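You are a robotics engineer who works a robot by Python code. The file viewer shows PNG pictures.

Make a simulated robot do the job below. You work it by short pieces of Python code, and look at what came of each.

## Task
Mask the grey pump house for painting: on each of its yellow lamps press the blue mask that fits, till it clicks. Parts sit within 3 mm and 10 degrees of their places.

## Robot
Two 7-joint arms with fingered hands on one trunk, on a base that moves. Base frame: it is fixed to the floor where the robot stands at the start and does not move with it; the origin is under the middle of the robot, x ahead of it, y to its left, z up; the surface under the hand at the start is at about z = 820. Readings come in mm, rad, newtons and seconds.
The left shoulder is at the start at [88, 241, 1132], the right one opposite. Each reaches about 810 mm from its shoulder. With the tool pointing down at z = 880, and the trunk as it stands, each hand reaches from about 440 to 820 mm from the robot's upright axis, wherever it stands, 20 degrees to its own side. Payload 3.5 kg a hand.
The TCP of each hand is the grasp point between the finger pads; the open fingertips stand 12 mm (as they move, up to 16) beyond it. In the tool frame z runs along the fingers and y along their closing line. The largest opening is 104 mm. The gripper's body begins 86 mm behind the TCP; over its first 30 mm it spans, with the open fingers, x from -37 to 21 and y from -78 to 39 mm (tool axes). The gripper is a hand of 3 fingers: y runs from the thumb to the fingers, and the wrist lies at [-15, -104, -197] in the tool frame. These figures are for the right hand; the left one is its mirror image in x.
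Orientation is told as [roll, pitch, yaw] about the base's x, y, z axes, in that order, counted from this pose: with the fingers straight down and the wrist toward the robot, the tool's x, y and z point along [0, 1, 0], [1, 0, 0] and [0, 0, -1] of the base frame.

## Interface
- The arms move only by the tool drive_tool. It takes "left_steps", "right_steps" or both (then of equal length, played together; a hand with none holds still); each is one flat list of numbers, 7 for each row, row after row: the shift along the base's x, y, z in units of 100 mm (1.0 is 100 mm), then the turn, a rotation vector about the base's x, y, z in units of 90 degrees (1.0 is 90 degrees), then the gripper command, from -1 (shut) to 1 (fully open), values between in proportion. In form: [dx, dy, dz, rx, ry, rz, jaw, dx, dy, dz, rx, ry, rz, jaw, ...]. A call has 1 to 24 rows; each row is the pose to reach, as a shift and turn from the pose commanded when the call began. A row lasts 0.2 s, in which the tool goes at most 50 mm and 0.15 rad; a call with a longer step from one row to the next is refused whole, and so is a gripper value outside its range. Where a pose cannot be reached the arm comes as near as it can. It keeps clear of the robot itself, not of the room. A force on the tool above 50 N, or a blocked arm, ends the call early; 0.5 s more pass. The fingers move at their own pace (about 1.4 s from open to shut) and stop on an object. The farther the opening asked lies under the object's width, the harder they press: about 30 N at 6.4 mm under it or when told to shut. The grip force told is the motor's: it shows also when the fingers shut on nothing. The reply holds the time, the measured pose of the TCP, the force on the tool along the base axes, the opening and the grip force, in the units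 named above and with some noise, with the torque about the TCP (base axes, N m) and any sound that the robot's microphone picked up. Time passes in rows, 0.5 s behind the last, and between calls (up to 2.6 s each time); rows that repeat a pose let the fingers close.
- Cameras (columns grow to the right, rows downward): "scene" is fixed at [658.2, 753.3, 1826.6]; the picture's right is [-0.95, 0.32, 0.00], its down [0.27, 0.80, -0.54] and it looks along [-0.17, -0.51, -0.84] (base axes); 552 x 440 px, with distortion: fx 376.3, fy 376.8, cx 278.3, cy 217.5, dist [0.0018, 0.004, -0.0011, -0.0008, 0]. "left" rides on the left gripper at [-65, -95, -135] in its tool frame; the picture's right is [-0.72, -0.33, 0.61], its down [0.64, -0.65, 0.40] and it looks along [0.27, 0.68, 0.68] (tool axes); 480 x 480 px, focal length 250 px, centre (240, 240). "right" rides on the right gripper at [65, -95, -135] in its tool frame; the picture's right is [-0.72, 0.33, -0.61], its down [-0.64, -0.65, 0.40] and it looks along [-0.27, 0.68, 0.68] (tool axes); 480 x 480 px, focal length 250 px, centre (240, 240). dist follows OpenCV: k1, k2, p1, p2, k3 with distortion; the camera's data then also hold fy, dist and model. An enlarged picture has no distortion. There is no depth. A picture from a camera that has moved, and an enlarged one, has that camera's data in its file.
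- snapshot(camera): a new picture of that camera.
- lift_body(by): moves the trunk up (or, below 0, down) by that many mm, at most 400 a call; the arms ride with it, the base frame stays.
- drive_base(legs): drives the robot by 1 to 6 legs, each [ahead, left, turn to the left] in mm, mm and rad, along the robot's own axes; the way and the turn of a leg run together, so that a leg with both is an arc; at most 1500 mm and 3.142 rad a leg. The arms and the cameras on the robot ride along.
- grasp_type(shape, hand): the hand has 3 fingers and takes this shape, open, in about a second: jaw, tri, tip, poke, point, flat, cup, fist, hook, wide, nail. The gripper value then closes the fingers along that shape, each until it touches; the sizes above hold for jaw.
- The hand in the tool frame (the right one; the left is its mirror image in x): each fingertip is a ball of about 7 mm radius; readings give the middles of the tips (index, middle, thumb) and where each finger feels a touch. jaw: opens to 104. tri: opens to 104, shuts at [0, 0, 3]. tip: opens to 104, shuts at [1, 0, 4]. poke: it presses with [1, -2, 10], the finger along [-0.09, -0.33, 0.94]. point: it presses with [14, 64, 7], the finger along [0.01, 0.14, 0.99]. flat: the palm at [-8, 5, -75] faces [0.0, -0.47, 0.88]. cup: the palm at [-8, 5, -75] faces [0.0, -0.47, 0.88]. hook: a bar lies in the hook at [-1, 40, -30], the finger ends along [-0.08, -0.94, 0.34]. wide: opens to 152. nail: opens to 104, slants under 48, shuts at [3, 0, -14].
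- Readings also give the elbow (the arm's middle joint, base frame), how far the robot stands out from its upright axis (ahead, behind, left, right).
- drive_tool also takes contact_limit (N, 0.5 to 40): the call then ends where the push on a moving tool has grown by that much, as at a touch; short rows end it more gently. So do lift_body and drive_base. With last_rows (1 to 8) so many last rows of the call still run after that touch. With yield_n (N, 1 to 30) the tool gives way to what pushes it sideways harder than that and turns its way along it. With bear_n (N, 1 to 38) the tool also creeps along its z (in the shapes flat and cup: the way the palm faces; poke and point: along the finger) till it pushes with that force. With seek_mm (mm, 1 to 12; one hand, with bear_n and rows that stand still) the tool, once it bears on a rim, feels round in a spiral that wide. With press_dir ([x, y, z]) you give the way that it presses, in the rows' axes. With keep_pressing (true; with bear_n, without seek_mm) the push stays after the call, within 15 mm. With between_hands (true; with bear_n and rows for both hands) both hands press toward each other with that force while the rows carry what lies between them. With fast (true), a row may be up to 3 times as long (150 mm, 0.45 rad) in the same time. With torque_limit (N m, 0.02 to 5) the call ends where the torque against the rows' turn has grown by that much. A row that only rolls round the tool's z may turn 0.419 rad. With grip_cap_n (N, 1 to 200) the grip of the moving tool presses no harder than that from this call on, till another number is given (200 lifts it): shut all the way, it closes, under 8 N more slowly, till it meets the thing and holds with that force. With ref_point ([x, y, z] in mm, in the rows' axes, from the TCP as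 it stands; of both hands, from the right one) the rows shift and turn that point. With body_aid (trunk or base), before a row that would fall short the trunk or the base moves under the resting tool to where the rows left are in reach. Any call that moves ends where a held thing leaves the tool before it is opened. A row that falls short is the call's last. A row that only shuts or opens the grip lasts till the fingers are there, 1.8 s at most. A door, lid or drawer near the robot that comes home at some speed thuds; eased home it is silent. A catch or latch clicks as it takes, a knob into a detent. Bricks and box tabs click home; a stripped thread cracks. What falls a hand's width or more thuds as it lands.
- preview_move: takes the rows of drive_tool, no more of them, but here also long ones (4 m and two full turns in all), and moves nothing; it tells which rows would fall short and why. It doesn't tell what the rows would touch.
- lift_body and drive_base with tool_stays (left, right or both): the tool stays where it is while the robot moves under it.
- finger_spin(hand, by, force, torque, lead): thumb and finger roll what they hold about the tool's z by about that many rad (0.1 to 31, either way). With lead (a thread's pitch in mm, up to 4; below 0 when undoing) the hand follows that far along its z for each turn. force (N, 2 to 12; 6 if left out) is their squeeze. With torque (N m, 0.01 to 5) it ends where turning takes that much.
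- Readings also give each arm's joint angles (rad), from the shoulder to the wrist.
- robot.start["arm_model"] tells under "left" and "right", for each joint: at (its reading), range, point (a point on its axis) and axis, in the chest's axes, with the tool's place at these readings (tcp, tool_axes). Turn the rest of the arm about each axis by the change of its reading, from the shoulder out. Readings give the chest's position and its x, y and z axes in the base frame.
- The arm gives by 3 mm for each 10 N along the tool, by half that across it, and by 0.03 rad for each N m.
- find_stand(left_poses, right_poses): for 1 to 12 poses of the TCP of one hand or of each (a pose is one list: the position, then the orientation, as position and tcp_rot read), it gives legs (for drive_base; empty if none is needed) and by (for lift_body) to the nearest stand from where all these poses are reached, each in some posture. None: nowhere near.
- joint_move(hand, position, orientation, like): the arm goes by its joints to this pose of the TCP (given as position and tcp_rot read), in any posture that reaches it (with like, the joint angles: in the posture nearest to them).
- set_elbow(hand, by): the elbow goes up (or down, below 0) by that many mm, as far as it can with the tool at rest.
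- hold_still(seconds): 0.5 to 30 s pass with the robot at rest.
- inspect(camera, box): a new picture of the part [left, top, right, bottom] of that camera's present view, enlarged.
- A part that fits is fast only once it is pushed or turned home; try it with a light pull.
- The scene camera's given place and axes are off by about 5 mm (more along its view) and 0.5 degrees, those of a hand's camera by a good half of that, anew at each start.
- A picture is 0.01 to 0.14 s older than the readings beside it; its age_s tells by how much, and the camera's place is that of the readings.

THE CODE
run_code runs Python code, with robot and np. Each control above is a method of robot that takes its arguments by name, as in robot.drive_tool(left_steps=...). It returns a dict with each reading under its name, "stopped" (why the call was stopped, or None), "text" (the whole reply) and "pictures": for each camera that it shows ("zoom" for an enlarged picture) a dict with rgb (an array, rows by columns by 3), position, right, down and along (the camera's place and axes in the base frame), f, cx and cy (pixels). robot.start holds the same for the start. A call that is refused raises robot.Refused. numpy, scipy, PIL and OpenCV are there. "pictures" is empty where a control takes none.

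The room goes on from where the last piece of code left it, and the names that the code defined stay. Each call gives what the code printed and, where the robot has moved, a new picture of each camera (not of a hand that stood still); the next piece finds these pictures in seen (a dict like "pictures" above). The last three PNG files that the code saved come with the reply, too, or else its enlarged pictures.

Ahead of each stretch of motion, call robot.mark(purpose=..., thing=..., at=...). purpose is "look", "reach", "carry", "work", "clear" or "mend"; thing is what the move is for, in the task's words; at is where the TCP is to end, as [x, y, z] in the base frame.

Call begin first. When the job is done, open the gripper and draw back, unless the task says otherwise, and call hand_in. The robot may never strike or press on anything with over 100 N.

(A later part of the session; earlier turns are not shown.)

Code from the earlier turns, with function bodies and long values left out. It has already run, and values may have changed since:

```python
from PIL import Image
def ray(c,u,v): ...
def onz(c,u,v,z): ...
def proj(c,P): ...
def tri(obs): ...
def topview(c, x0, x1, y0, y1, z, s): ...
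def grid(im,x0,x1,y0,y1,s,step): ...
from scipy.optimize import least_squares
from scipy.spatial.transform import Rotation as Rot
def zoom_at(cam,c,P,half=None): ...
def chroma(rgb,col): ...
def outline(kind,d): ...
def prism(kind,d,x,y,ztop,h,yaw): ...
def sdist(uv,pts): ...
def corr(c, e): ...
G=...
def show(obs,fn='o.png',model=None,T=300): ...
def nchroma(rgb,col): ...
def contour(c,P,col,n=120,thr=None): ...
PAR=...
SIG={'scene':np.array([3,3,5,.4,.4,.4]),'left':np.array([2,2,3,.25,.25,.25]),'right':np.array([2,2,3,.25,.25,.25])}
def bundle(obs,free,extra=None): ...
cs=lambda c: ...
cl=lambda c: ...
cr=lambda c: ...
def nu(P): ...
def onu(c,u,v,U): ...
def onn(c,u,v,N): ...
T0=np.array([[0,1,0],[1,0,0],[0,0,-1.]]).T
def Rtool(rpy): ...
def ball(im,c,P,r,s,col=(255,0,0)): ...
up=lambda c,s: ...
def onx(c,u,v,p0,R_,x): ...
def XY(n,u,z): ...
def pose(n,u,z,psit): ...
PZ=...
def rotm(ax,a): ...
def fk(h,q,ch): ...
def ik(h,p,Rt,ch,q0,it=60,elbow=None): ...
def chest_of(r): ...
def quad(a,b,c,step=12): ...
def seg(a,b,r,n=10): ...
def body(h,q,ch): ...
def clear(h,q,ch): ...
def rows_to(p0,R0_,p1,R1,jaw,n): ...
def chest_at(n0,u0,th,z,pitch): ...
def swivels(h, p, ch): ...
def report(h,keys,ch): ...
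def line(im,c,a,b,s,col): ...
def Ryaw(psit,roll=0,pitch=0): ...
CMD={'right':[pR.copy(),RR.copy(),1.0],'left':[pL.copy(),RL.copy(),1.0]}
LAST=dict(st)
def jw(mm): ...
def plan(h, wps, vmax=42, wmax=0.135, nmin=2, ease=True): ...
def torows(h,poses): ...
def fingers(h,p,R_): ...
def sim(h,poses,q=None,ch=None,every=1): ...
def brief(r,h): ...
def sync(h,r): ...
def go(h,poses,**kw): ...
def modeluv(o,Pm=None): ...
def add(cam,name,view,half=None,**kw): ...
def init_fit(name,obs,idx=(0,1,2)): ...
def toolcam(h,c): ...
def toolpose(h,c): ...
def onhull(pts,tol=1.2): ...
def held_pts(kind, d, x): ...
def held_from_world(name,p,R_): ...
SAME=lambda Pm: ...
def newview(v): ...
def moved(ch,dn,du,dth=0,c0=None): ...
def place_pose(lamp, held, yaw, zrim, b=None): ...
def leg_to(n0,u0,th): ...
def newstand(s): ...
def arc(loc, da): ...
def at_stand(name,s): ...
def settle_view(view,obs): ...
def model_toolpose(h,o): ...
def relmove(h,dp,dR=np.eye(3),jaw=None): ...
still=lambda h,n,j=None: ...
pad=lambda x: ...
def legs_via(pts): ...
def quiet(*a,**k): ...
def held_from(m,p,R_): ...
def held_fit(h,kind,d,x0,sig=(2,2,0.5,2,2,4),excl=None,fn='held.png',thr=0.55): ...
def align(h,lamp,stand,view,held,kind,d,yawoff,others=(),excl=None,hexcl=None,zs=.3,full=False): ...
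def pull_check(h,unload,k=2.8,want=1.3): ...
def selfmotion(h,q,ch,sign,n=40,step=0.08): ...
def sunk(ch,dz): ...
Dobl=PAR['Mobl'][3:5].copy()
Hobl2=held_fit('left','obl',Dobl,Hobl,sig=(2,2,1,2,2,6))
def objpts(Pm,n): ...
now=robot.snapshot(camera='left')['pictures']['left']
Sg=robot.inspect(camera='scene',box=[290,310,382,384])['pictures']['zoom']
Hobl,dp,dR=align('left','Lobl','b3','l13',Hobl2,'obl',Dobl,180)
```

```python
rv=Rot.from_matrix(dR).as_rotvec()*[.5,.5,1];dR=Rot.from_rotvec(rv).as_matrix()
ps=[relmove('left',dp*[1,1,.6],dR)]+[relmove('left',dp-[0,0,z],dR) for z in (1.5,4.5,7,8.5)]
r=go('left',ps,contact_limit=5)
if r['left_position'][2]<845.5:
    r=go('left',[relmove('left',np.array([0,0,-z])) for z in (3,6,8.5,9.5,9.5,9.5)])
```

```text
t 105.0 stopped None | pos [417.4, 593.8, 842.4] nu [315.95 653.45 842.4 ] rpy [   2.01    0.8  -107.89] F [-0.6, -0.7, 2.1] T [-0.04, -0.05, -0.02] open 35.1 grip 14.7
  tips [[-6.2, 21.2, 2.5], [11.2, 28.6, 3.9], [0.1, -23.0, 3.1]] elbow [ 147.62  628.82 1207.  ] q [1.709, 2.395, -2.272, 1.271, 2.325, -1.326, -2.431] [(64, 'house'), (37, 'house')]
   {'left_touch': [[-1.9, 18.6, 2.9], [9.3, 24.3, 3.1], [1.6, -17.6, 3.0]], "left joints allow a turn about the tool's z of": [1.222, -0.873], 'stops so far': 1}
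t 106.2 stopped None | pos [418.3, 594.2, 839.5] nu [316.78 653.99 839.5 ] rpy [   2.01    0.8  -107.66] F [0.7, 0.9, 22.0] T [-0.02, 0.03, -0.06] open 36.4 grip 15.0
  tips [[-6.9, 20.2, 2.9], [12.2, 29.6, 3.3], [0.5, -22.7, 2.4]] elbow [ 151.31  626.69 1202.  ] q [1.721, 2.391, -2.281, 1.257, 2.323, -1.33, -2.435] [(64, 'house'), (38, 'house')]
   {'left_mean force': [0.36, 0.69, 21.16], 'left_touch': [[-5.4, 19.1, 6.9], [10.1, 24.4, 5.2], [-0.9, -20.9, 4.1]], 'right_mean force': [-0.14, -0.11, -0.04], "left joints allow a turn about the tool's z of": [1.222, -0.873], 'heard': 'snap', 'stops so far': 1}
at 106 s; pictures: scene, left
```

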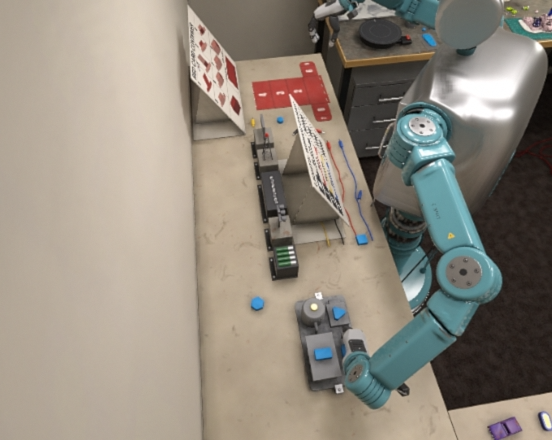

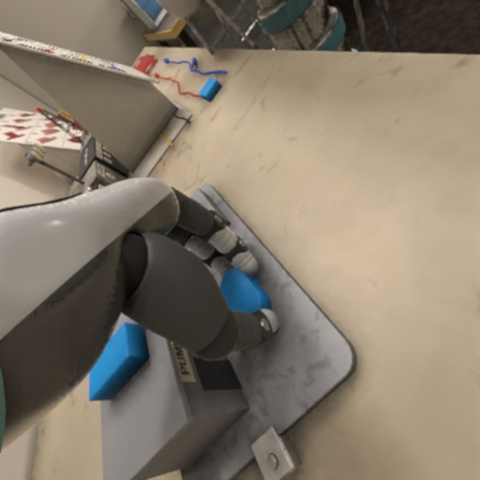

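```python
r=go('left',[relmove('left',np.array([0,0,7.2])*s) for s in (0.4,0.8,1,1,1,1)])
for i in range(3):
    F=np.array(r['left_mean force'])
    if 'heard' in r or F[2]<-0.7: break
    dz=min((F[2]+1.2)/3.2,1.3);dxy=np.clip(F[:2]*0.15,-.4,.4);print(dz)
    r=go('left',[relmove('left',np.r_[dxy,dz]*s) for s in (0.7,1,1,1,1)])
```

```text
t 107.5 stopped None | pos [417.4, 593.3, 842.1] nu [316.03 652.95 842.1 ] rpy [   2.01    0.92 -107.77] F [0.6, 0.8, 3.8] T [-0.1, -0.03, -0.03] open 35.6 grip 14.8
  tips [[-6.5, 18.4, 3.4], [11.6, 28.8, 3.2], [0.5, -22.7, 2.4]] elbow [ 146.26  630.32 1203.9 ] q [1.714, 2.396, -2.274, 1.269, 2.32, -1.326, -2.431] [(64, 'house'), (38, 'house')]
   {'left_mean force': [0.26, 1.03, 3.81], 'left_touch': [[-1.4, 17.0, 3.3], [11.0, 24.8, 5.0], [0.5, -18.5, 2.6]], 'right_mean force': [0.06, 0.09, -0.18], "left joints allow a turn about the tool's z of": [1.222, -0.873], 'stops so far': 1}
1.3
t 108.6 stopped None | pos [418.0, 593.6, 842.4] nu [316.58 653.35 842.4 ] rpy [   2.01    0.92 -107.77] F [1.1, 0.1, 2.2] T [-0.07, 0.0, -0.01] open 33.7 grip 11.0
  tips [[-5.4, 19.9, 4.3], [11.6, 28.8, 3.2], [0.9, -23.1, 3.4]] elbow [ 147.33  630.6  1203.4 ] q [1.712, 2.396, -2.272, 1.271, 2.32, -1.326, -2.429] [(65, 'house'), (38, 'house')]
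   {'left_mean force': [0.18, 0.4, 1.6], 'left_touch': [[-1.6, 17.8, 3.5], [10.6, 25.3, 4.7], [0.9, -17.9, 2.6]], 'right_mean force': [0.0, -0.14, -0.12], "left joints allow a turn about the tool's z of": [1.222, -0.873], 'stops so far': 1}
0.8749999999999999
t 109.8 stopped None | pos [418.2, 594.1, 842.6] nu [316.69 653.87 842.6 ] rpy [   2.01    0.92 -107.77] F [-0.5, -1.8, 0.6] T [-0.08, -0.02, -0.06] open 32.9 grip 15.0
  tips [[-6.6, 18.9, 3.1], [11.6, 28.8, 3.2], [0.6, -21.7, 2.9]] elbow [ 147.33  630.6  1203.4 ] q [1.712, 2.396, -2.271, 1.269, 2.32, -1.328, -2.429] [(65, 'house'), (38, 'house')]
   {'left_mean force': [-0.07, -1.84, 0.68], 'left_touch': [[-2.3, 17.0, 3.5], [10.7, 25.5, 4.8], [0.8, -17.0, 2.9]], 'right_mean force': [0.12, -0.11, -0.11], "left joints allow a turn about the tool's z of": [1.222, -0.873], 'stops so far': 1}
0.5874999999999999
t 110.9 stopped None | pos [418.3, 594.0, 842.7] nu [316.81 653.79 842.7 ] rpy [   2.01    0.92 -107.77] F [-2.4, -0.6, -0.4] T [-0.05, 0.01, -0.07] open 33.1 grip 15.2
  tips [[-6.6, 18.9, 3.1], [11.6, 29.6, 3.6], [0.6, -21.7, 2.9]] elbow [ 147.33  630.6  1203.4 ] q [1.712, 2.395, -2.271, 1.269, 2.32, -1.328, -2.428] [(65, 'house'), (38, 'house')]
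   {'left_mean force': [-1.41, -0.46, -0.09], 'left_touch': [[-1.4, 16.3, 3.2], [11.0, 24.7, 4.3], [1.1, -17.3, 2.8]], 'right_mean force': [-0.39, 0.11, -0.14], "left joints allow a turn about the tool's z of": [1.222, -0.873], 'stops so far': 1}
at 111 s; pictures: scene, left
```

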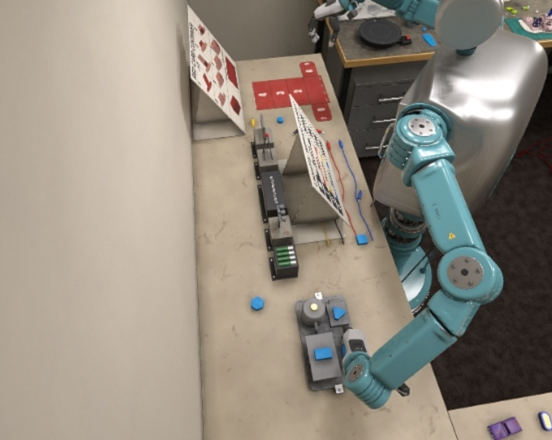

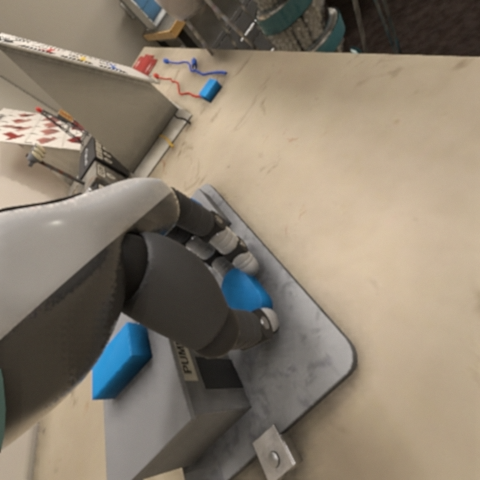

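```python
import glob
fs=sorted(glob.glob('*_left.png'));print(fs[-8:])
```

```text
[]
at 111 s; pictures: none, as the robot has not moved
```

```python
Zp=robot.inspect(camera='left',box=[195,240,305,350])['pictures']['zoom']
Sg=robot.inspect(camera='scene',box=[290,310,382,384])['pictures']['zoom']
Hn=held_fit('left','obl',Dobl,Hobl,sig=(2,2,2,3,3,6))
Image.fromarray((np.clip(up(Zp,2)/255.,0,1)**0.7*255).astype(np.uint8)).save('a.png')
pt,Rt=toolpose('left',Zp);Rm=Rt@Rot.from_rotvec(Hn[3:]).as_matrix()
print(pt,pt+Rt@Hn[:3],np.degrees(Rot.from_matrix(Rm).as_euler('xyz')),at_stand('Lobl','b3'))
```

```text
held change [ 0.41 -0.27 -0.45  0.11 -0.24  1.9  -0.05] +- [0.82 0.45 1.   1.9  1.26 0.93 0.61] rim centre in tool [ 6.19  3.8  12.93]
[418.1 593.1 841.2] [423.3 587.6 828.5] [ -0.4  -0.5 -97.4] [422.5 588.3  80.7  37.3  17.4 837.8]
at 111 s; pictures: held.png, a.png
```

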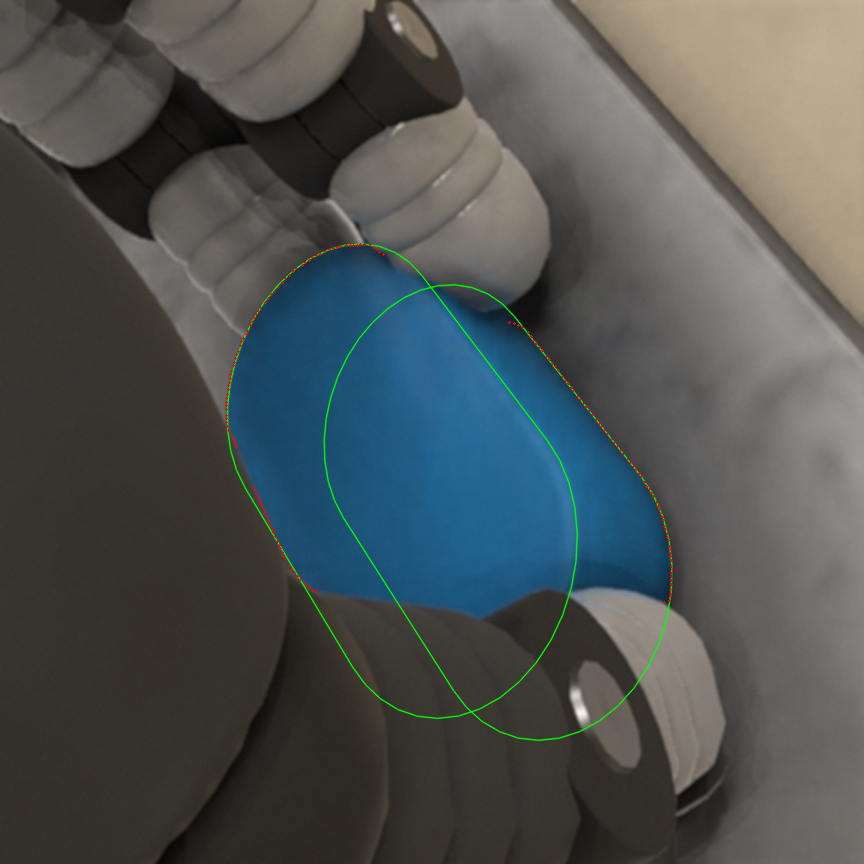

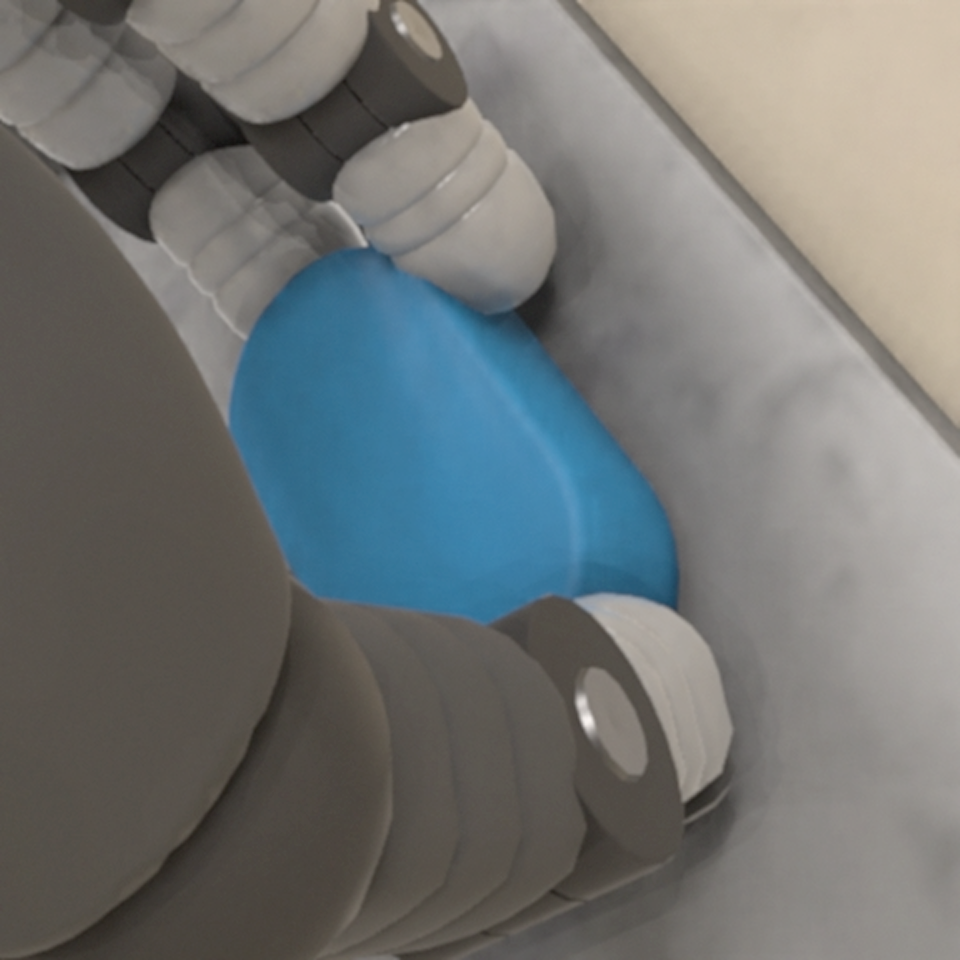

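```python
dRz=rotm([0,0,1],np.radians(-0.35))
r=go('left',[relmove('left',np.array([-0.3,-0.1,0.7])*s,dRz) for s in (0.7,1,1,1,1)])
```

```text
t 112.0 stopped None | pos [418.2, 593.9, 842.7] nu [316.73 653.68 842.7 ] rpy [   2.01    0.92 -107.77] F [-1.1, 0.4, -0.3] T [-0.04, -0.01, -0.06] open 33.1 grip 14.9
  tips [[-6.6, 18.9, 3.1], [11.6, 29.6, 3.6], [0.6, -21.7, 2.9]] elbow [ 147.33  630.6  1203.4 ] q [1.712, 2.396, -2.271, 1.271, 2.32, -1.328, -2.429] [(65, 'house'), (38, 'house')]
   {'left_mean force': [-1.0, 0.33, 0.02], 'left_touch': [[-1.9, 16.3, 2.5], [11.2, 24.8, 4.7], [1.8, -16.9, 2.5]], 'right_mean force': [-0.02, 0.1, 0.15], "left joints allow a turn about the tool's z of": [1.222, -0.873], 'stops so far': 1}
at 112 s; pictures: scene
```

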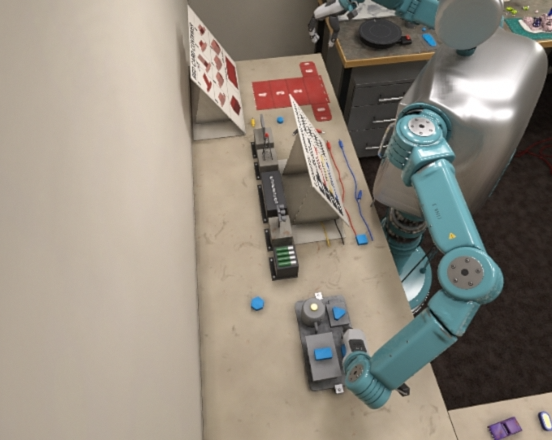

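```python
for i in range(4):
    r=go('left',[relmove('left',np.array([-0.1,0,0.5]))]*4)
    if 'heard' in r or r['left_mean force'][2]<-0.7: break
```

```text
t 112.9 stopped None | pos [417.7, 593.9, 842.5] nu [316.23 653.6  842.5 ] rpy [   2.01    0.92 -107.77] F [-1.1, 0.3, -2.5] T [-0.04, -0.01, -0.02] open 32.8 grip 15.3
  tips [[-6.6, 18.9, 3.1], [11.6, 29.6, 3.6], [0.6, -21.7, 2.9]] elbow [ 147.33  630.6  1203.4 ] q [1.71, 2.398, -2.269, 1.272, 2.32, -1.328, -2.428] [(65, 'house'), (39, 'house')]
   {'left_mean force': [-0.7, -0.05, -2.05], 'left_touch': [[-1.3, 17.3, 3.1], [10.7, 24.6, 4.2], [1.4, -17.1, 3.5]], 'right_mean force': [-0.09, 0.12, 0.06], "left joints allow a turn about the tool's z of": [1.222, -0.873], 'stops so far': 1}
at 113 s; pictures: scene
```

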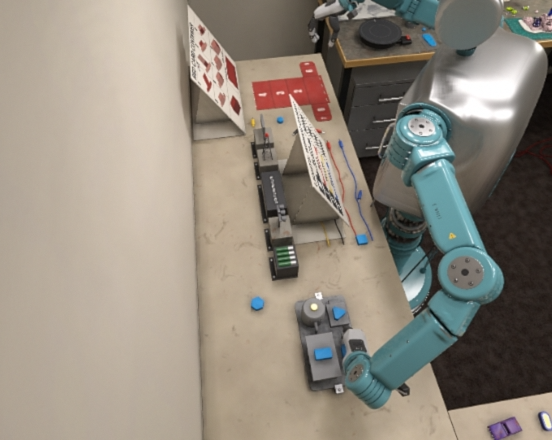

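```python
robot.mark(purpose='clear',thing='blue oblong mask',at=[float(x) for x in XY(450,300,1240)])
d=np.array([0,0,-1.0])
r=go('left',[relmove('left',d,jaw=-1.0),relmove('left',d,jaw=jw(44)),relmove('left',d,jaw=jw(54)),relmove('left',d,jaw=jw(58)),relmove('left',d,jaw=jw(58))])
newview('r12');o=add('right','Mrnd','r12');o['stand']='b3';settle_view('r12',[o]);print(PAR['v_r12'])
Mr=at_stand('Mrnd','b3');print(Mr,nu(Mr[:2]))
sync('right',LAST)
Rr=Ryaw(-36);tr=np.array([Mr[0],Mr[1],0])-Rr@[-2.2,0,0]
psR=plan('right',[(XY(315,-232,980),Rr,jw(44)),(tr+[0,0,872],Rr,jw(44))])
psL=plan('left',[(CMD['left'][0]+[0,0,70],CMD['left'][1],jw(58)),(XY(370,600,1060),Ryaw(-85),jw(58)),(XY(440,420,1200),Ryaw(-60),jw(58)),(XY(450,300,1240),Ryaw(-48),jw(58))])
sim('right',psR+[(tr+[0,0,832],Rr,0)],every=2);sim('left',psL,every=2);print(len(psR),len(psL))
print(robot.preview_move(right_steps=torows('right',psR+[(tr+[0,0,832],Rr,0)]))['text']);print(robot.preview_move(left_steps=torows('left',psL))['text'])
```

```text
t 115.4 stopped None | pos [417.7, 593.9, 842.5] nu [316.23 653.6  842.5 ] rpy [   2.01    1.03 -107.66] F [0.4, 0.1, -0.4] T [-0.01, -0.03, -0.01] open 57.5 grip 0.0
  tips [[-5.7, 36.2, 4.6], [10.2, 34.2, 4.3], [-0.3, -37.0, 3.8]] elbow [ 147.33  630.6  1203.4 ] q [1.71, 2.398, -2.269, 1.274, 2.318, -1.326, -2.426] [(65, 'house'), (39, 'house')]
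   {'left_mean force': [0.0, -0.3, -0.03], 'right_mean force': [-0.24, -0.22, -0.01], "left joints allow a turn about the tool's z of": [1.222, -0.873], 'stops so far': 1}
[ 0.3  0.  -0.1 -0.   0.  -0. ]
[ 316.8 -271.7   -7.3   24.1   -0. ] [ 356.5 -216.9    0. ]
0 [ 226.6 -257.7 1092.1] True [(262, 'lights'), (225, 'lights')] (238, 'lights') elb [ -87.  -311.6 1154.2] [ 1.3  0.6 -0.9  2.   0.9 -1.8  1. ]
2 [ 276.1 -244.1 1038.7] True [(201, 'lights'), (157, 'lights')] (194, 'boxes') elb [ -56.6 -293.3 1130.4] [ 1.3  0.5 -1.   1.9  0.7 -1.7  1. ]
4 [ 316.3 -231.6  977.7] True [(152, 'lights'), (98, 'lights')] (143, 'boxes') elb [ -33.5 -271.1 1105.8] [ 1.2  0.4 -1.1  1.7  0.6 -1.5  1. ]
6 [ 345.9 -220.5  910.7] True [(115, 'lights'), (55, 'lights')] (106, 'boxes') elb [ -16.1 -245.6 1081.3] [ 1.1  0.3 -1.2  1.5  0.5 -1.4  1. ]
8 [ 357.8 -215.2  872. ] True [(96, 'lights'), (44, 'lights')] (93, 'boxes') elb [  -8.1 -230.1 1068.6] [ 1.1  0.2 -1.2  1.4  0.4 -1.3  1. ]
9 [ 357.8 -215.2  832. ] True [(89, 'lights'), (47, 'lights')] (90, 'boxes') elb [  -9.2 -219.3 1055.1] [ 1.   0.2 -1.3  1.3  0.4 -1.2  1. ]
0 [315.7 653.8 867.1] True [(89, 'house'), (60, 'house')] (29, 'house') elb [ 142.9  630.2 1222.9] [ 1.6  2.4 -2.2  1.3  2.3 -1.4 -2.4]
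2 [321.1 649.6 949. ] True [(170, 'house'), (137, 'house')] (61, 'house') elb [ 126.9  626.  1274.5] [ 1.4  2.5 -2.   1.5  2.4 -1.4 -2.3]
4 [ 351.4  622.6 1020.8] True [(186, 'lights'), (197, 'house')] (117, 'house') elb [ 126.1  617.3 1314.3] [ 1.3  2.5 -1.7  1.6  2.5 -1.4 -2.1]
6 [ 381.2  581.  1085.5] False [(186, 'lights'), (248, 'lights')] (178, 'house') elb [ 153.7  588.3 1385. ] [ 1.   2.5 -1.6  1.6  2.8 -1.3 -2. ]
8 [ 408.7  523.7 1138.2] True [(186, 'lights'), (221, 'lights')] (184, 'lights') elb [ 117.3  623.4 1284.3] [ 1.5  2.5 -1.2  1.8  2.4 -1.5 -1.2]
10 [ 431.8  457.  1181.2] True [(186, 'lights'), (210, 'lights')] (155, 'lights') elb [ 133.6  617.  1317.7] [ 1.3  2.5 -1.   2.   2.4 -1.3 -0.8]
12 [ 445.1  383.1 1215.5] True [(186, 'lights'), (203, 'wall')] (148, 'lights') elb [ 153.5  601.4 1360.3] [ 1.2  2.5 -0.8  2.1  2.4 -1.1 -0.5]
14 [ 449.8  314.1 1236.7] True [(186, 'lights'), (198, 'wall')] (145, 'lights') elb [ 172.7  573.4 1406.8] [ 0.9  2.5 -0.5  2.2  2.4 -1.  -0.2]
15 [ 450.  300. 1240.] True [(186, 'lights'), (197, 'wall')] (146, 'lights') elb [ 175.9  565.3 1417.3] [ 0.9  2.5 -0.5  2.2  2.4 -0.9 -0.1]
9 16
every row is in reach
right fingertips at the last pose, as now bent (base frame): [[341.0, -285.0, 827.0], [329.0, -298.0, 827.0], [297.0, -250.0, 828.0]]
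every row is in reach
left fingertips at the last pose, as now bent (base frame): [[507.0, 190.0, 1236.0], [521.0, 200.0, 1236.0], [473.0, 255.0, 1237.0]]
at 115 s; pictures: scene, left, 372_zoom.png
```

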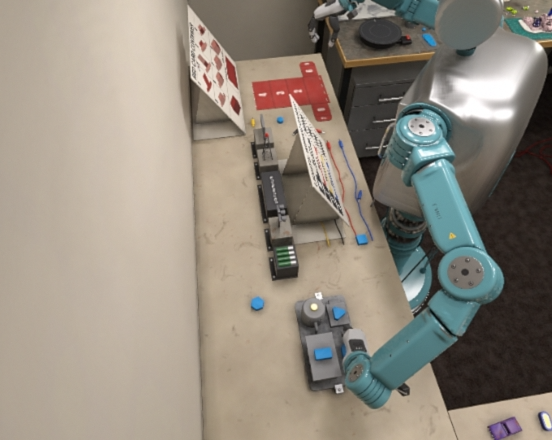

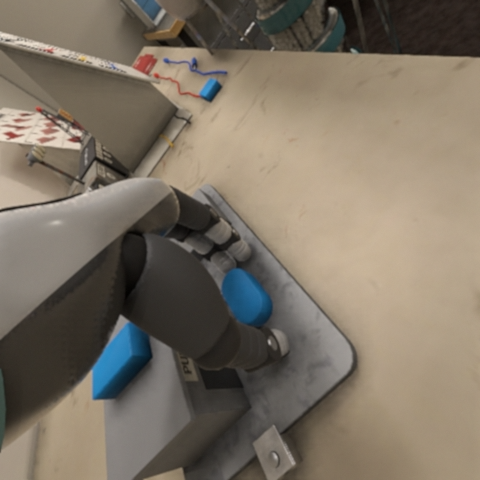

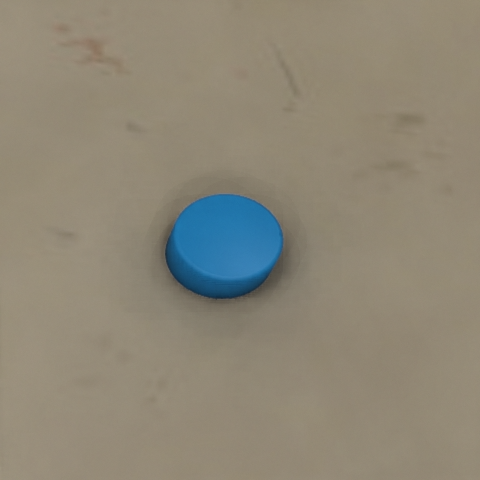

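```python
robot.mark(purpose='reach',thing='blue round mask',at=[float(tr[0]),float(tr[1]),832])
psL=plan('left',[(CMD['left'][0]+[0,0,70],CMD['left'][1],jw(58)),(XY(375,590,1060),Ryaw(-80),jw(58)),(XY(450,410,1190),Ryaw(-58),jw(58)),(XY(470,290,1230),Ryaw(-48),jw(58))])
psR=plan('right',[(XY(315,-232,980),Rr,jw(44)),(tr+[0,0,870],Rr,jw(44))],nmin=len(psL))
rows=dict(left_steps=torows('left',psL),right_steps=torows('right',psR))
t=robot.preview_move(**rows)['text'];print(t)
if t.startswith('every'):
    r=robot.drive_tool(**rows);LAST.update(r);CMD['left']=list(psL[-1]);CMD['right']=list(psR[-1]);brief(r,'left');brief(r,'right');print(r['stands out'])
    newview('r13');o=add('right','Mrnd','r13',45,thr=0.5);o['stand']='b3';o['pts']=onhull(o['pts']);settle_view('r13',[o])
    pt,Rt=model_toolpose('right',o);print(PAR['v_r13'],pt,CMD['right'][0],tr)
    show([o],'post.png',model=modeluv,T=500)
    c=robot.inspect(camera='scene',box=[285,295,377,369])['pictures']['zoom'];Image.fromarray(up(c,1.6)).save('a.png')
```

```text
left hand would fall short: row 7, 8, 9, 10, 11, 12, 13, 14, 15, 16 (row 7: joint 2, 5 at its end (1 is at the shoulder); short by 31.0 mm and 0.07 rad; another posture of the arm reaches the last pose; with body_aid the robot looks for a place from which the rows are in reach)
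left fingertips at the last pose, as now bent (base frame): [[525.0, 177.0, 1226.0], [539.0, 187.0, 1226.0], [491.0, 241.0, 1227.0]]
right fingertips at the last pose, as now bent (base frame): [[341.0, -285.0, 865.0], [329.0, -298.0, 865.0], [297.0, -250.0, 866.0]]
at 115 s; pictures: scene
```

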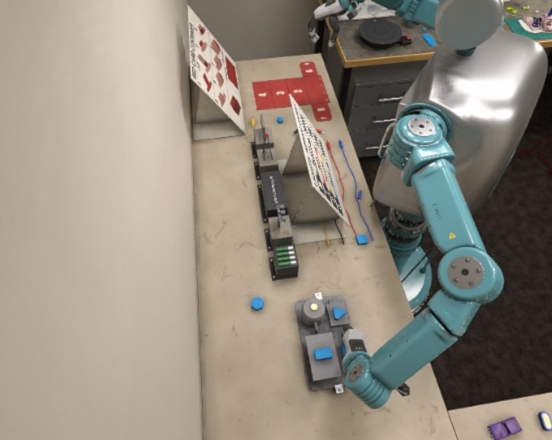

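```python
psL=plan('left',[(CMD['left'][0]+[0,0,65],CMD['left'][1],jw(58)),(XY(400,590,985),Ryaw(-88),jw(58)),(XY(500,460,1070),Ryaw(-68),jw(58)),(XY(520,330,1180),Ryaw(-55),jw(58)),(XY(500,260,1225),Ryaw(-50),jw(58))])
sim('left',psL,every=2)
psR=plan('right',[(XY(315,-232,980),Rr,jw(44)),(tr+[0,0,870],Rr,jw(44))],nmin=len(psL))
rows=dict(left_steps=torows('left',psL),right_steps=torows('right',psR))
t=robot.preview_move(**rows)['text'];print(t)
if t.startswith('every'):
    r=robot.drive_tool(**rows);LAST.update(r);CMD['left']=list(psL[-1]);CMD['right']=list(psR[-1]);brief(r,'left');brief(r,'right');print(r['stands out'])
    newview('r13');o=add('right','Mrnd','r13',45,thr=0.5);o['stand']='b3';o['pts']=onhull(o['pts']);settle_view('r13',[o])
    pt,Rt=model_toolpose('right',o);print(PAR['v_r13'],pt,CMD['right'][0],tr)
    show([o],'post.png',model=modeluv,T=500)
    c=robot.inspect(camera='scene',box=[285,295,377,369])['pictures']['zoom'];Image.fromarray(up(c,1.6)).save('a.png')
```

```text
0 [315.7 653.8 867. ] True [(89, 'house'), (60, 'house')] (29, 'house') elb [ 142.9  630.2 1222.8] [ 1.6  2.4 -2.2  1.3  2.3 -1.4 -2.4]
2 [335.2 640.6 940.2] True [(160, 'house'), (126, 'house')] (48, 'house') elb [ 137.   627.6 1268.7] [ 1.5  2.5 -2.   1.5  2.4 -1.4 -2.3]
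4 [392.8 596.7 979.2] True [(186, 'lights'), (150, 'house')] (71, 'house') elb [ 161.1  624.9 1288.4] [ 1.4  2.4 -1.8  1.6  2.5 -1.3 -2. ]
6 [ 445.1  546.  1017.1] True [(186, 'lights'), (191, 'house')] (114, 'house') elb [ 181.1  619.4 1307.7] [ 1.3  2.4 -1.6  1.7  2.5 -1.2 -1.7]
8 [ 490.5  487.3 1052.1] True [(153, 'wall'), (157, 'wall')] (155, 'wall') elb [ 203.9  610.  1328.6] [ 1.1  2.3 -1.4  1.8  2.6 -1.  -1.4]
10 [ 506.   422.6 1099.7] True [(147, 'wall'), (143, 'wall')] (134, 'wall') elb [ 211.   594.2 1363. ] [ 1.   2.3 -1.2  1.9  2.5 -0.9 -1. ]
12 [ 515.4  361.6 1154.1] True [(145, 'wall'), (133, 'wall')] (121, 'wall') elb [ 220.4  568.6 1402.1] [ 0.8  2.4 -0.9  2.   2.6 -0.8 -0.7]
14 [ 515.1  296.5 1203. ] True [(151, 'wall'), (133, 'wall')] (118, 'wall') elb [ 225.8  529.7 1444.9] [ 0.6  2.5 -0.6  2.   2.6 -0.7 -0.4]
16 [ 500.  260. 1225.] True [(169, 'wall'), (147, 'wall')] (131, 'wall') elb [ 219.2  510.8 1463.2] [ 0.5  2.5 -0.4  2.1  2.6 -0.7 -0.3]
every row is in reach
left fingertips at the last pose, as now bent (base frame): [[549.0, 142.0, 1221.0], [563.0, 151.0, 1221.0], [517.0, 208.0, 1222.0]]
right fingertips at the last pose, as now bent (base frame): [[341.0, -285.0, 865.0], [329.0, -298.0, 865.0], [297.0, -250.0, 866.0]]
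t 119.2 stopped None | pos [534.6, 175.2, 1223.7] nu [ 499.26  259.29 1223.7 ] rpy [  0.     0.11 -59.47] F [0.1, -0.2, 0.1] T [-0.01, -0.01, 0.01] open 57.7 grip 0.1
  tips [[-5.7, 36.2, 4.6], [10.2, 34.2, 4.3], [-0.3, -37.0, 3.8]] elbow [ 250.5   551.94 1410.9 ] q [0.654, 2.3, -0.337, 2.063, 2.243, -0.906, 0.023] [(170, 'wall'), (148, 'wall')]
   {"left joints allow a turn about the tool's z of": [2.618, -2.967], "right joints allow a turn about the tool's z of": [1.222, -1.571], 'stops so far': 1}
t 119.2 stopped None | pos [318.3, -270.4, 868.7] nu [ 357.81 -215.41  868.7 ] rpy [ -0.11   0.4  -45.09] F [-0.5, 0.0, 0.6] T [0.0, 0.0, 0.0] open 42.5 grip 0.1
  tips [[5.7, 27.9, 3.3], [-11.0, 27.9, 4.0], [0.5, -29.1, 2.7]] elbow [ -10.28 -227.45 1066.8 ] q [1.072, 0.227, -1.225, 1.395, 0.426, -1.258, 1.005] [(96, 'lights'), (44, 'lights')]
   {"left joints allow a turn about the tool's z of": [2.618, -2.967], "right joints allow a turn about the tool's z of": [1.222, -1.571], 'stops so far': 1}
[638.0, 240.0, 541.0, 354.0]
[ 0.9 -0.  -0.4 -0.   0.  -0. ] [ 317.9 -270.   869.2] [ 318.3 -270.2  870. ] [ 318.3 -270.2    0. ]
at 119 s; pictures: scene, right, left, post.png, a.png
```

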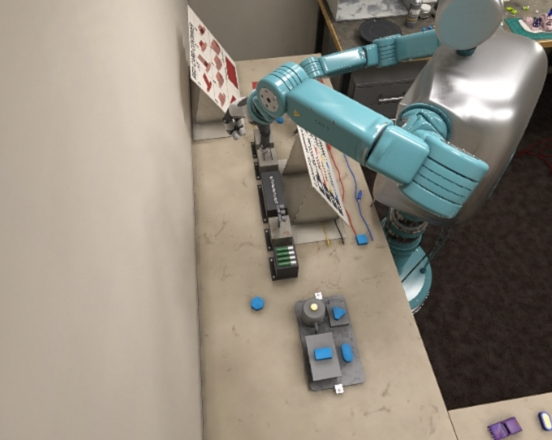

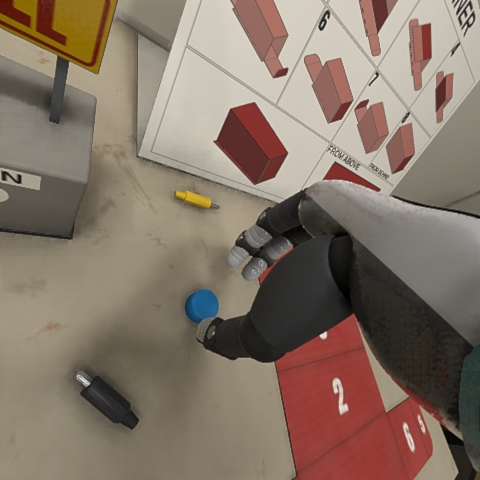

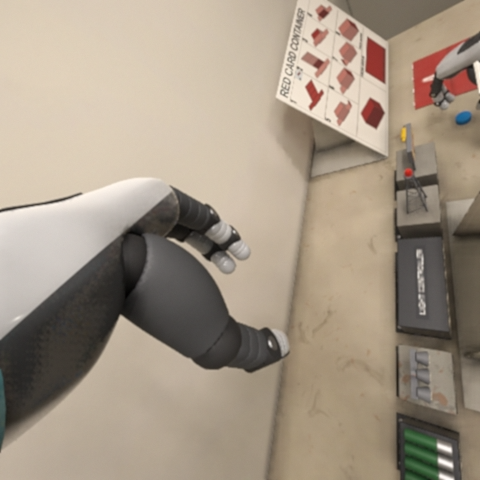

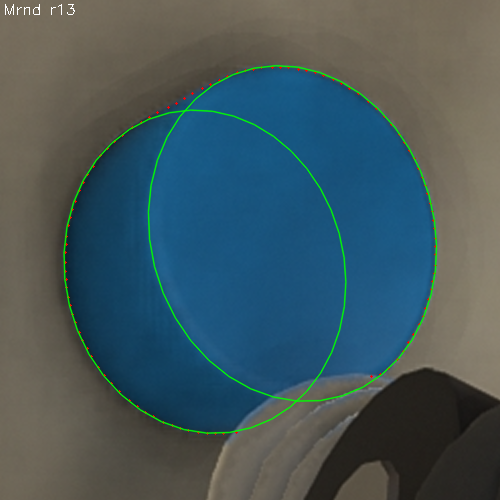

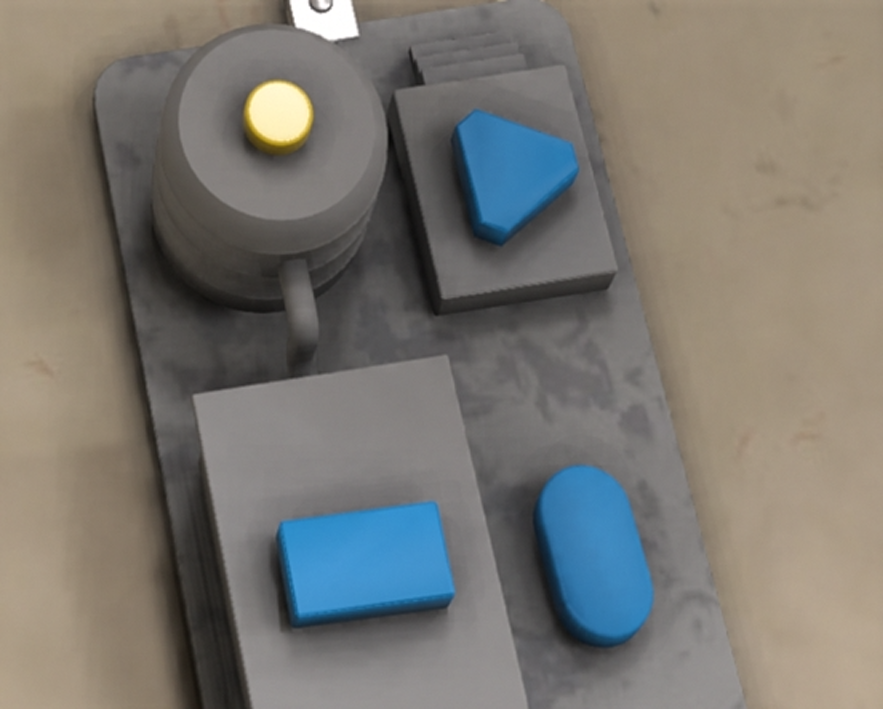

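```python
dp=np.r_[(tr-pt)[:2]+(Rr@[0,1,0])[:2],833.3-(pt[2]+LAST['right_position'][2])/2];print(dp)
ps=[relmove('right',dp*[s,s,0]+[0,0,dp[2]*t_]) for s,t_ in ((.6,.2),(1,.45),(1,.7),(1,.88),(1,1))]
r=go('right',ps,contact_limit=3)
Drnd=PAR['Mrnd'][3:5].copy()
pt,Rt=toolpose('right',robot.snapshot(camera='right')['pictures']['right']);pm=(pt+np.array(r['right_position']))/2
x0=held_from(Mr,pm,Rt);print(x0)
x1=held_fit('right','rnd',Drnd,x0,sig=(2,2,.5,.2,.2,.1),fn='pre.png',thr=0.5)
```

```text
[  1.1  -0.8 -35.7]
t 121.0 stopped None | pos [318.1, -271.1, 833.3] nu [ 357.73 -216.13  833.3 ] rpy [ -0.23   0.29 -45.09] F [0.5, -0.2, 0.3] T [-0.03, 0.0, 0.0] open 42.5 grip 0.1
  tips [[5.7, 27.9, 3.3], [-11.0, 27.9, 4.0], [0.5, -29.1, 2.7]] elbow [  -7.99 -219.17 1054.  ] q [1.023, 0.206, -1.241, 1.311, 0.379, -1.171, 1.009] [(90, 'lights'), (48, 'lights')]
   {"right joints allow a turn about the tool's z of": [1.222, -1.396], 'stops so far': 1}
[-0.9  0.3 13.4 -2.8 -1.4  0. ]
held change [-0.41  0.06 -0.06  0.    0.01 -0.   -0.02] +- [0.12 0.35 0.45 0.2  0.19 0.1  0.35] rim centre in tool [-1.08 -0.07 13.42]
at 121 s; pictures: scene, right, pre.png
```

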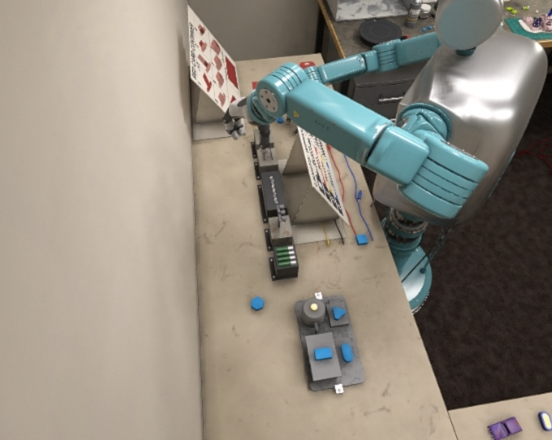

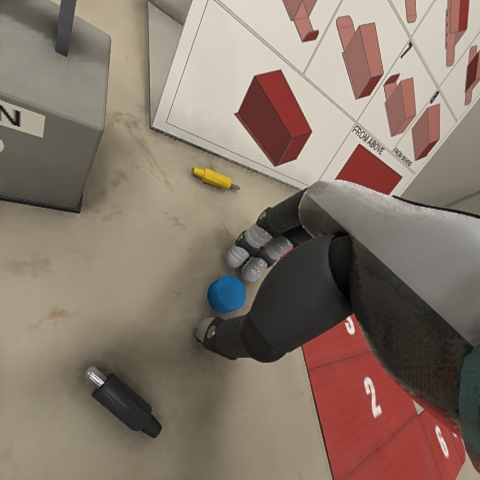

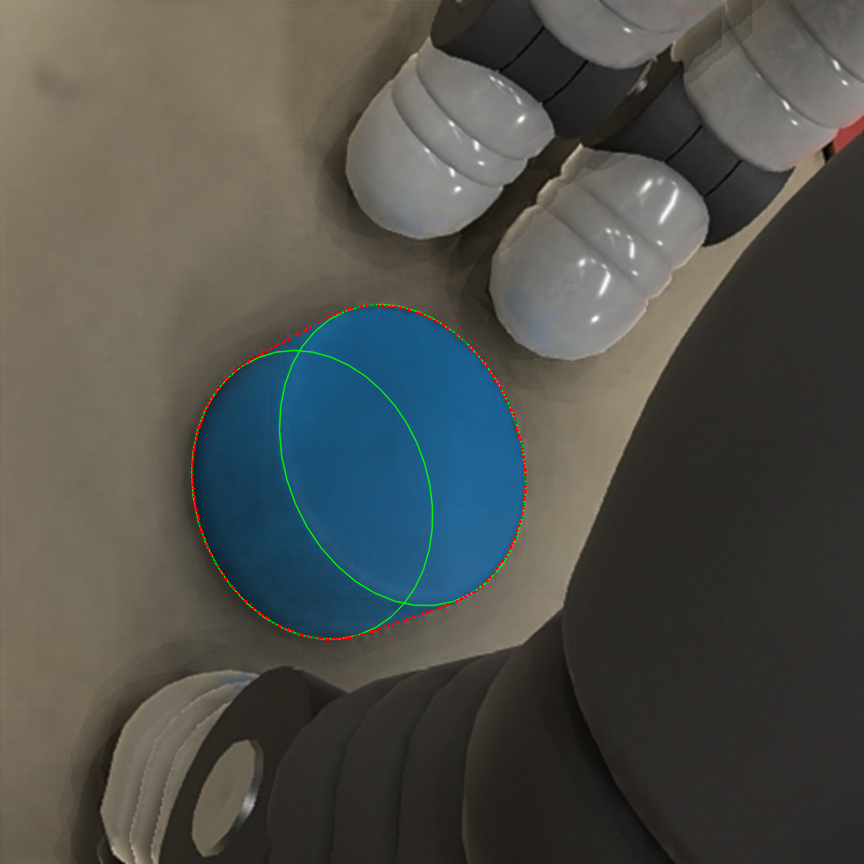

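```python
c=robot.inspect(camera='right',box=[185,240,285,340])['pictures']['zoom'];ct=toolcam('right',c)
a=onz(ct,418/1.8,168/1.8,4.5);b=onz(ct,563/1.8,286/1.8,4.5);print(a,b,(a+b)/2)
sh=np.clip(x1[0]-((a[0]+b[0])/2*0.5+-2.6*0.5),-2,2);print(sh)
d=CMD['right'][1]@[sh,0,0]
r=go('right',[relmove('right',d,jaw=jw(38)),relmove('right',d,jaw=jw(30)),relmove('right',d,jaw=-1.0)],grip_cap_n=13)
x=x1.copy();x[0]-=sh;x[1]-=1
Hrnd0=held_fit('right','rnd',Drnd,x,sig=(2,2,.3,1.5,1.5,.1),thr=0.5)
```

```text
[ 6.9 26.4  4.5] [-10.8  26.8   4.5] [-1.9 26.6  4.5]
1.1870289232698363
t 123.1 stopped None | pos [318.8, -271.3, 834.0] nu [ 358.45 -216.21  834.  ] rpy [ -0.11   0.29 -45.09] F [-0.8, -0.9, -0.5] T [0.0, 0.01, 0.0] open 19.2 grip 12.6
  tips [[7.0, 14.9, 3.1], [-11.4, 14.7, 3.7], [1.4, -17.3, 3.7]] elbow [  -9.46 -217.59 1055.6 ] q [1.025, 0.202, -1.241, 1.306, 0.379, -1.169, 1.007] [(90, 'lights'), (48, 'lights')]
   {'left_mean force': [-0.13, -0.03, 0.12], 'right_mean force': [-0.17, -0.09, 0.06], 'right_touch': [[3.4, 11.1, 2.8], [-8.2, 10.0, 4.0], [0.3, -12.0, 3.6]], "right joints allow a turn about the tool's z of": [1.222, -1.396], 'stops so far': 1}
held change [ 1.06  0.35 -0.04  0.07  0.01 -0.   -0.25] +- [0.17 0.26 0.29 1.21 0.97 0.1  0.41] rim centre in tool [-1.34 -0.45 13.45]
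at 123 s; pictures: scene, right, held.png
```

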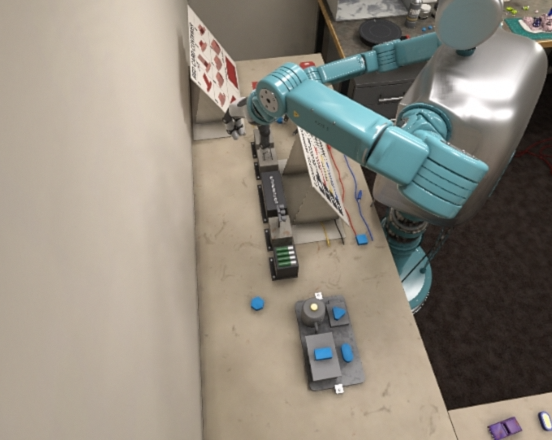

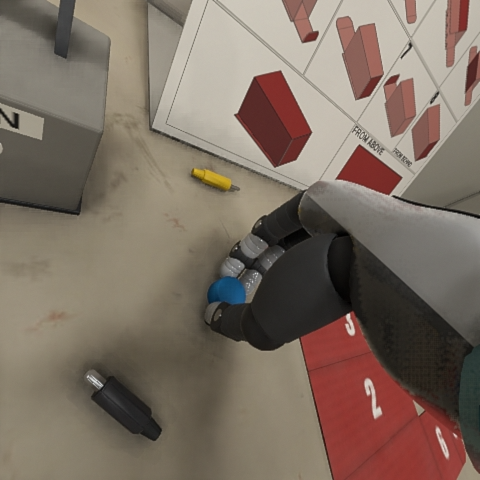

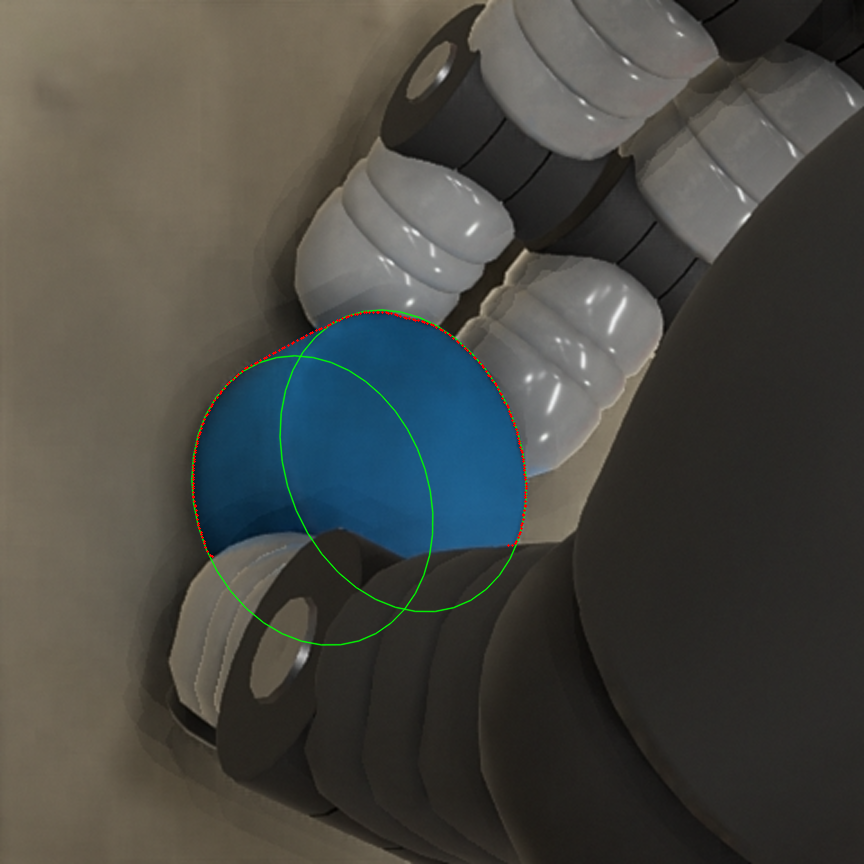

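```python
keep=list(CMD['right'])
psU=plan('right',[(keep[0]+[0,0,40],keep[1],-1),(XY(320,-240,1020),Ryaw(-32),-1),(XY(290,-255,1160),Ryaw(-28),-1)])
qU=sim('right',psU,every=3);print(robot.preview_move(right_steps=torows('right',psU))['text'])
ch=chest_of(LAST);cur=nu(LAST['robot x, y, heading'][:2]);th0=np.degrees(LAST['robot x, y, heading'][2])+9.3
for n0,u0,th in [(-180,470,10),(-180,520,14),(-210,520,14)]:
    ch2,T_,Rz=moved(ch,n0-cur[0],u0-cur[1],th-th0);CMD['right']=[T_(psU[-1][0]),Rz@psU[-1][1],-1]
    R1=CMD['right'][1];p2=np.array([*PAR['Lrnd'][:2],897.7+13.4])
    print(n0,u0,th,nu(CMD['right'][0]),th-th0-28);sim('right',plan('right',[(p2+[0,0,40],R1,-1),(p2,R1,-1)]),qU,ch2,every=4)
    PZ['x']=[*p2,*Rot.from_matrix(R1@T0.T).as_euler('xyz')];report('right',['x'],ch2)
CMD['right']=keep
```

```text
0 [ 359.8 -214.9  857.6] True [(92, 'lights'), (44, 'lights')] (93, 'boxes') elb [  -7.3 -224.4 1062.2] [ 1.1  0.2 -1.2  1.4  0.4 -1.2  1. ]
3 [ 336.3 -230.1  969.4] True [(143, 'lights'), (86, 'lights')] (129, 'boxes') elb [ -20.4 -262.5 1103.7] [ 1.2  0.3 -1.1  1.6  0.6 -1.5  0.9]
6 [ 306.1 -247.4 1080.4] True [(213, 'lights'), (174, 'lights')] (196, 'boxes') elb [ -29.9 -289.2 1155.2] [ 1.4  0.4 -1.   1.7  0.8 -1.6  0.8]
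9 [ 290. -255. 1160.] True [(274, 'lights'), (246, 'lights')] (230, 'lights') elb [ -26.7 -296.3 1198.4] [ 1.5  0.4 -0.9  1.7  1.  -1.7  0.7]
every row is in reach
right fingertips at the last pose, as now bent (base frame): [[260.0, -303.0, 1156.0], [249.0, -316.0, 1155.0], [231.0, -287.0, 1156.0]]
-180 470 10 [ 375.9  465.1 1160. ] 23.922426884695597
0 [ 378.3  478.5 1140.4] True [(114, 'lights'), (173, 'lights')] (151, 'lights') elb [ 213.1  197.8 1188.7] [ 1.5  0.4 -0.9  1.7  0.9 -1.7  0.8]
4 [388.9 537.8 994.4] True [(73, 'lights'), (150, 'lights')] (86, 'house') elb [ 198.2  230.9 1119.3] [ 1.3  0.3 -1.1  1.6  0.7 -1.4  0.8]
7 [389.5 541.3 911.1] True [(53, 'lights'), (82, 'house')] (3, 'house') elb [ 181.4  232.7 1083.6] [ 1.1  0.3 -1.2  1.5  0.5 -1.3  0.8]
   x 7 arm (53, 'lights') (74, 'lights') hand (82, 'house') best q [ 0.8  0.  -0.6  1.5  0.2 -1.4  0.4] elb [ 122.2  291.2 1013. ]
-180 520 14 [ 374.9  553.9 1160. ] 27.922426884695597
0 [ 377.7  551.6 1137.9] True [(98, 'lights'), (223, 'lights')] (221, 'lights') elb [ 229.1  261.7 1185. ] [ 1.5  0.4 -0.9  1.7  0.9 -1.7  0.7]
4 [389.  541.8 989.5] True [(66, 'lights'), (148, 'lights')] (81, 'house') elb [ 200.7  231.1 1109. ] [ 1.2  0.5 -1.   1.8  0.7 -1.4  0.7]
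7 [389.5 541.3 911.1] True [(48, 'lights'), (82, 'house')] (3, 'house') elb [ 183.   228.5 1076.9] [ 1.   0.5 -1.1  1.7  0.6 -1.3  0.8]
   x 7 arm (47, 'lights') (68, 'lights') hand (82, 'house') best q [ 0.7  0.2 -0.5  1.7  0.3 -1.5  0.3] elb [124.8 295.4 996.7]
-210 520 14 [ 344.9  553.9 1160. ] 27.922426884695597
0 [ 353.1  551.6 1138.8] True [(124, 'lights'), (226, 'lights')] (223, 'lights') elb [ 199.4  262.9 1186.3] [ 1.5  0.4 -0.9  1.7  0.9 -1.7  0.7]
4 [387.7 541.8 991.1] True [(81, 'lights'), (149, 'lights')] (82, 'house') elb [ 175.7  241.  1114.9] [ 1.2  0.5 -1.   1.6  0.7 -1.4  0.7]
7 [389.5 541.3 911.1] True [(62, 'lights'), (82, 'house')] (3, 'house') elb [ 159.3  240.8 1082.1] [ 1.1  0.5 -1.1  1.5  0.6 -1.2  0.7]
   x 7 arm (62, 'lights') (80, 'lights') hand (82, 'house') best q [ 0.8  0.2 -0.5  1.5  0.3 -1.4  0.3] elb [ 109.6  303.8 1009.6]
at 123 s; pictures: scene
```

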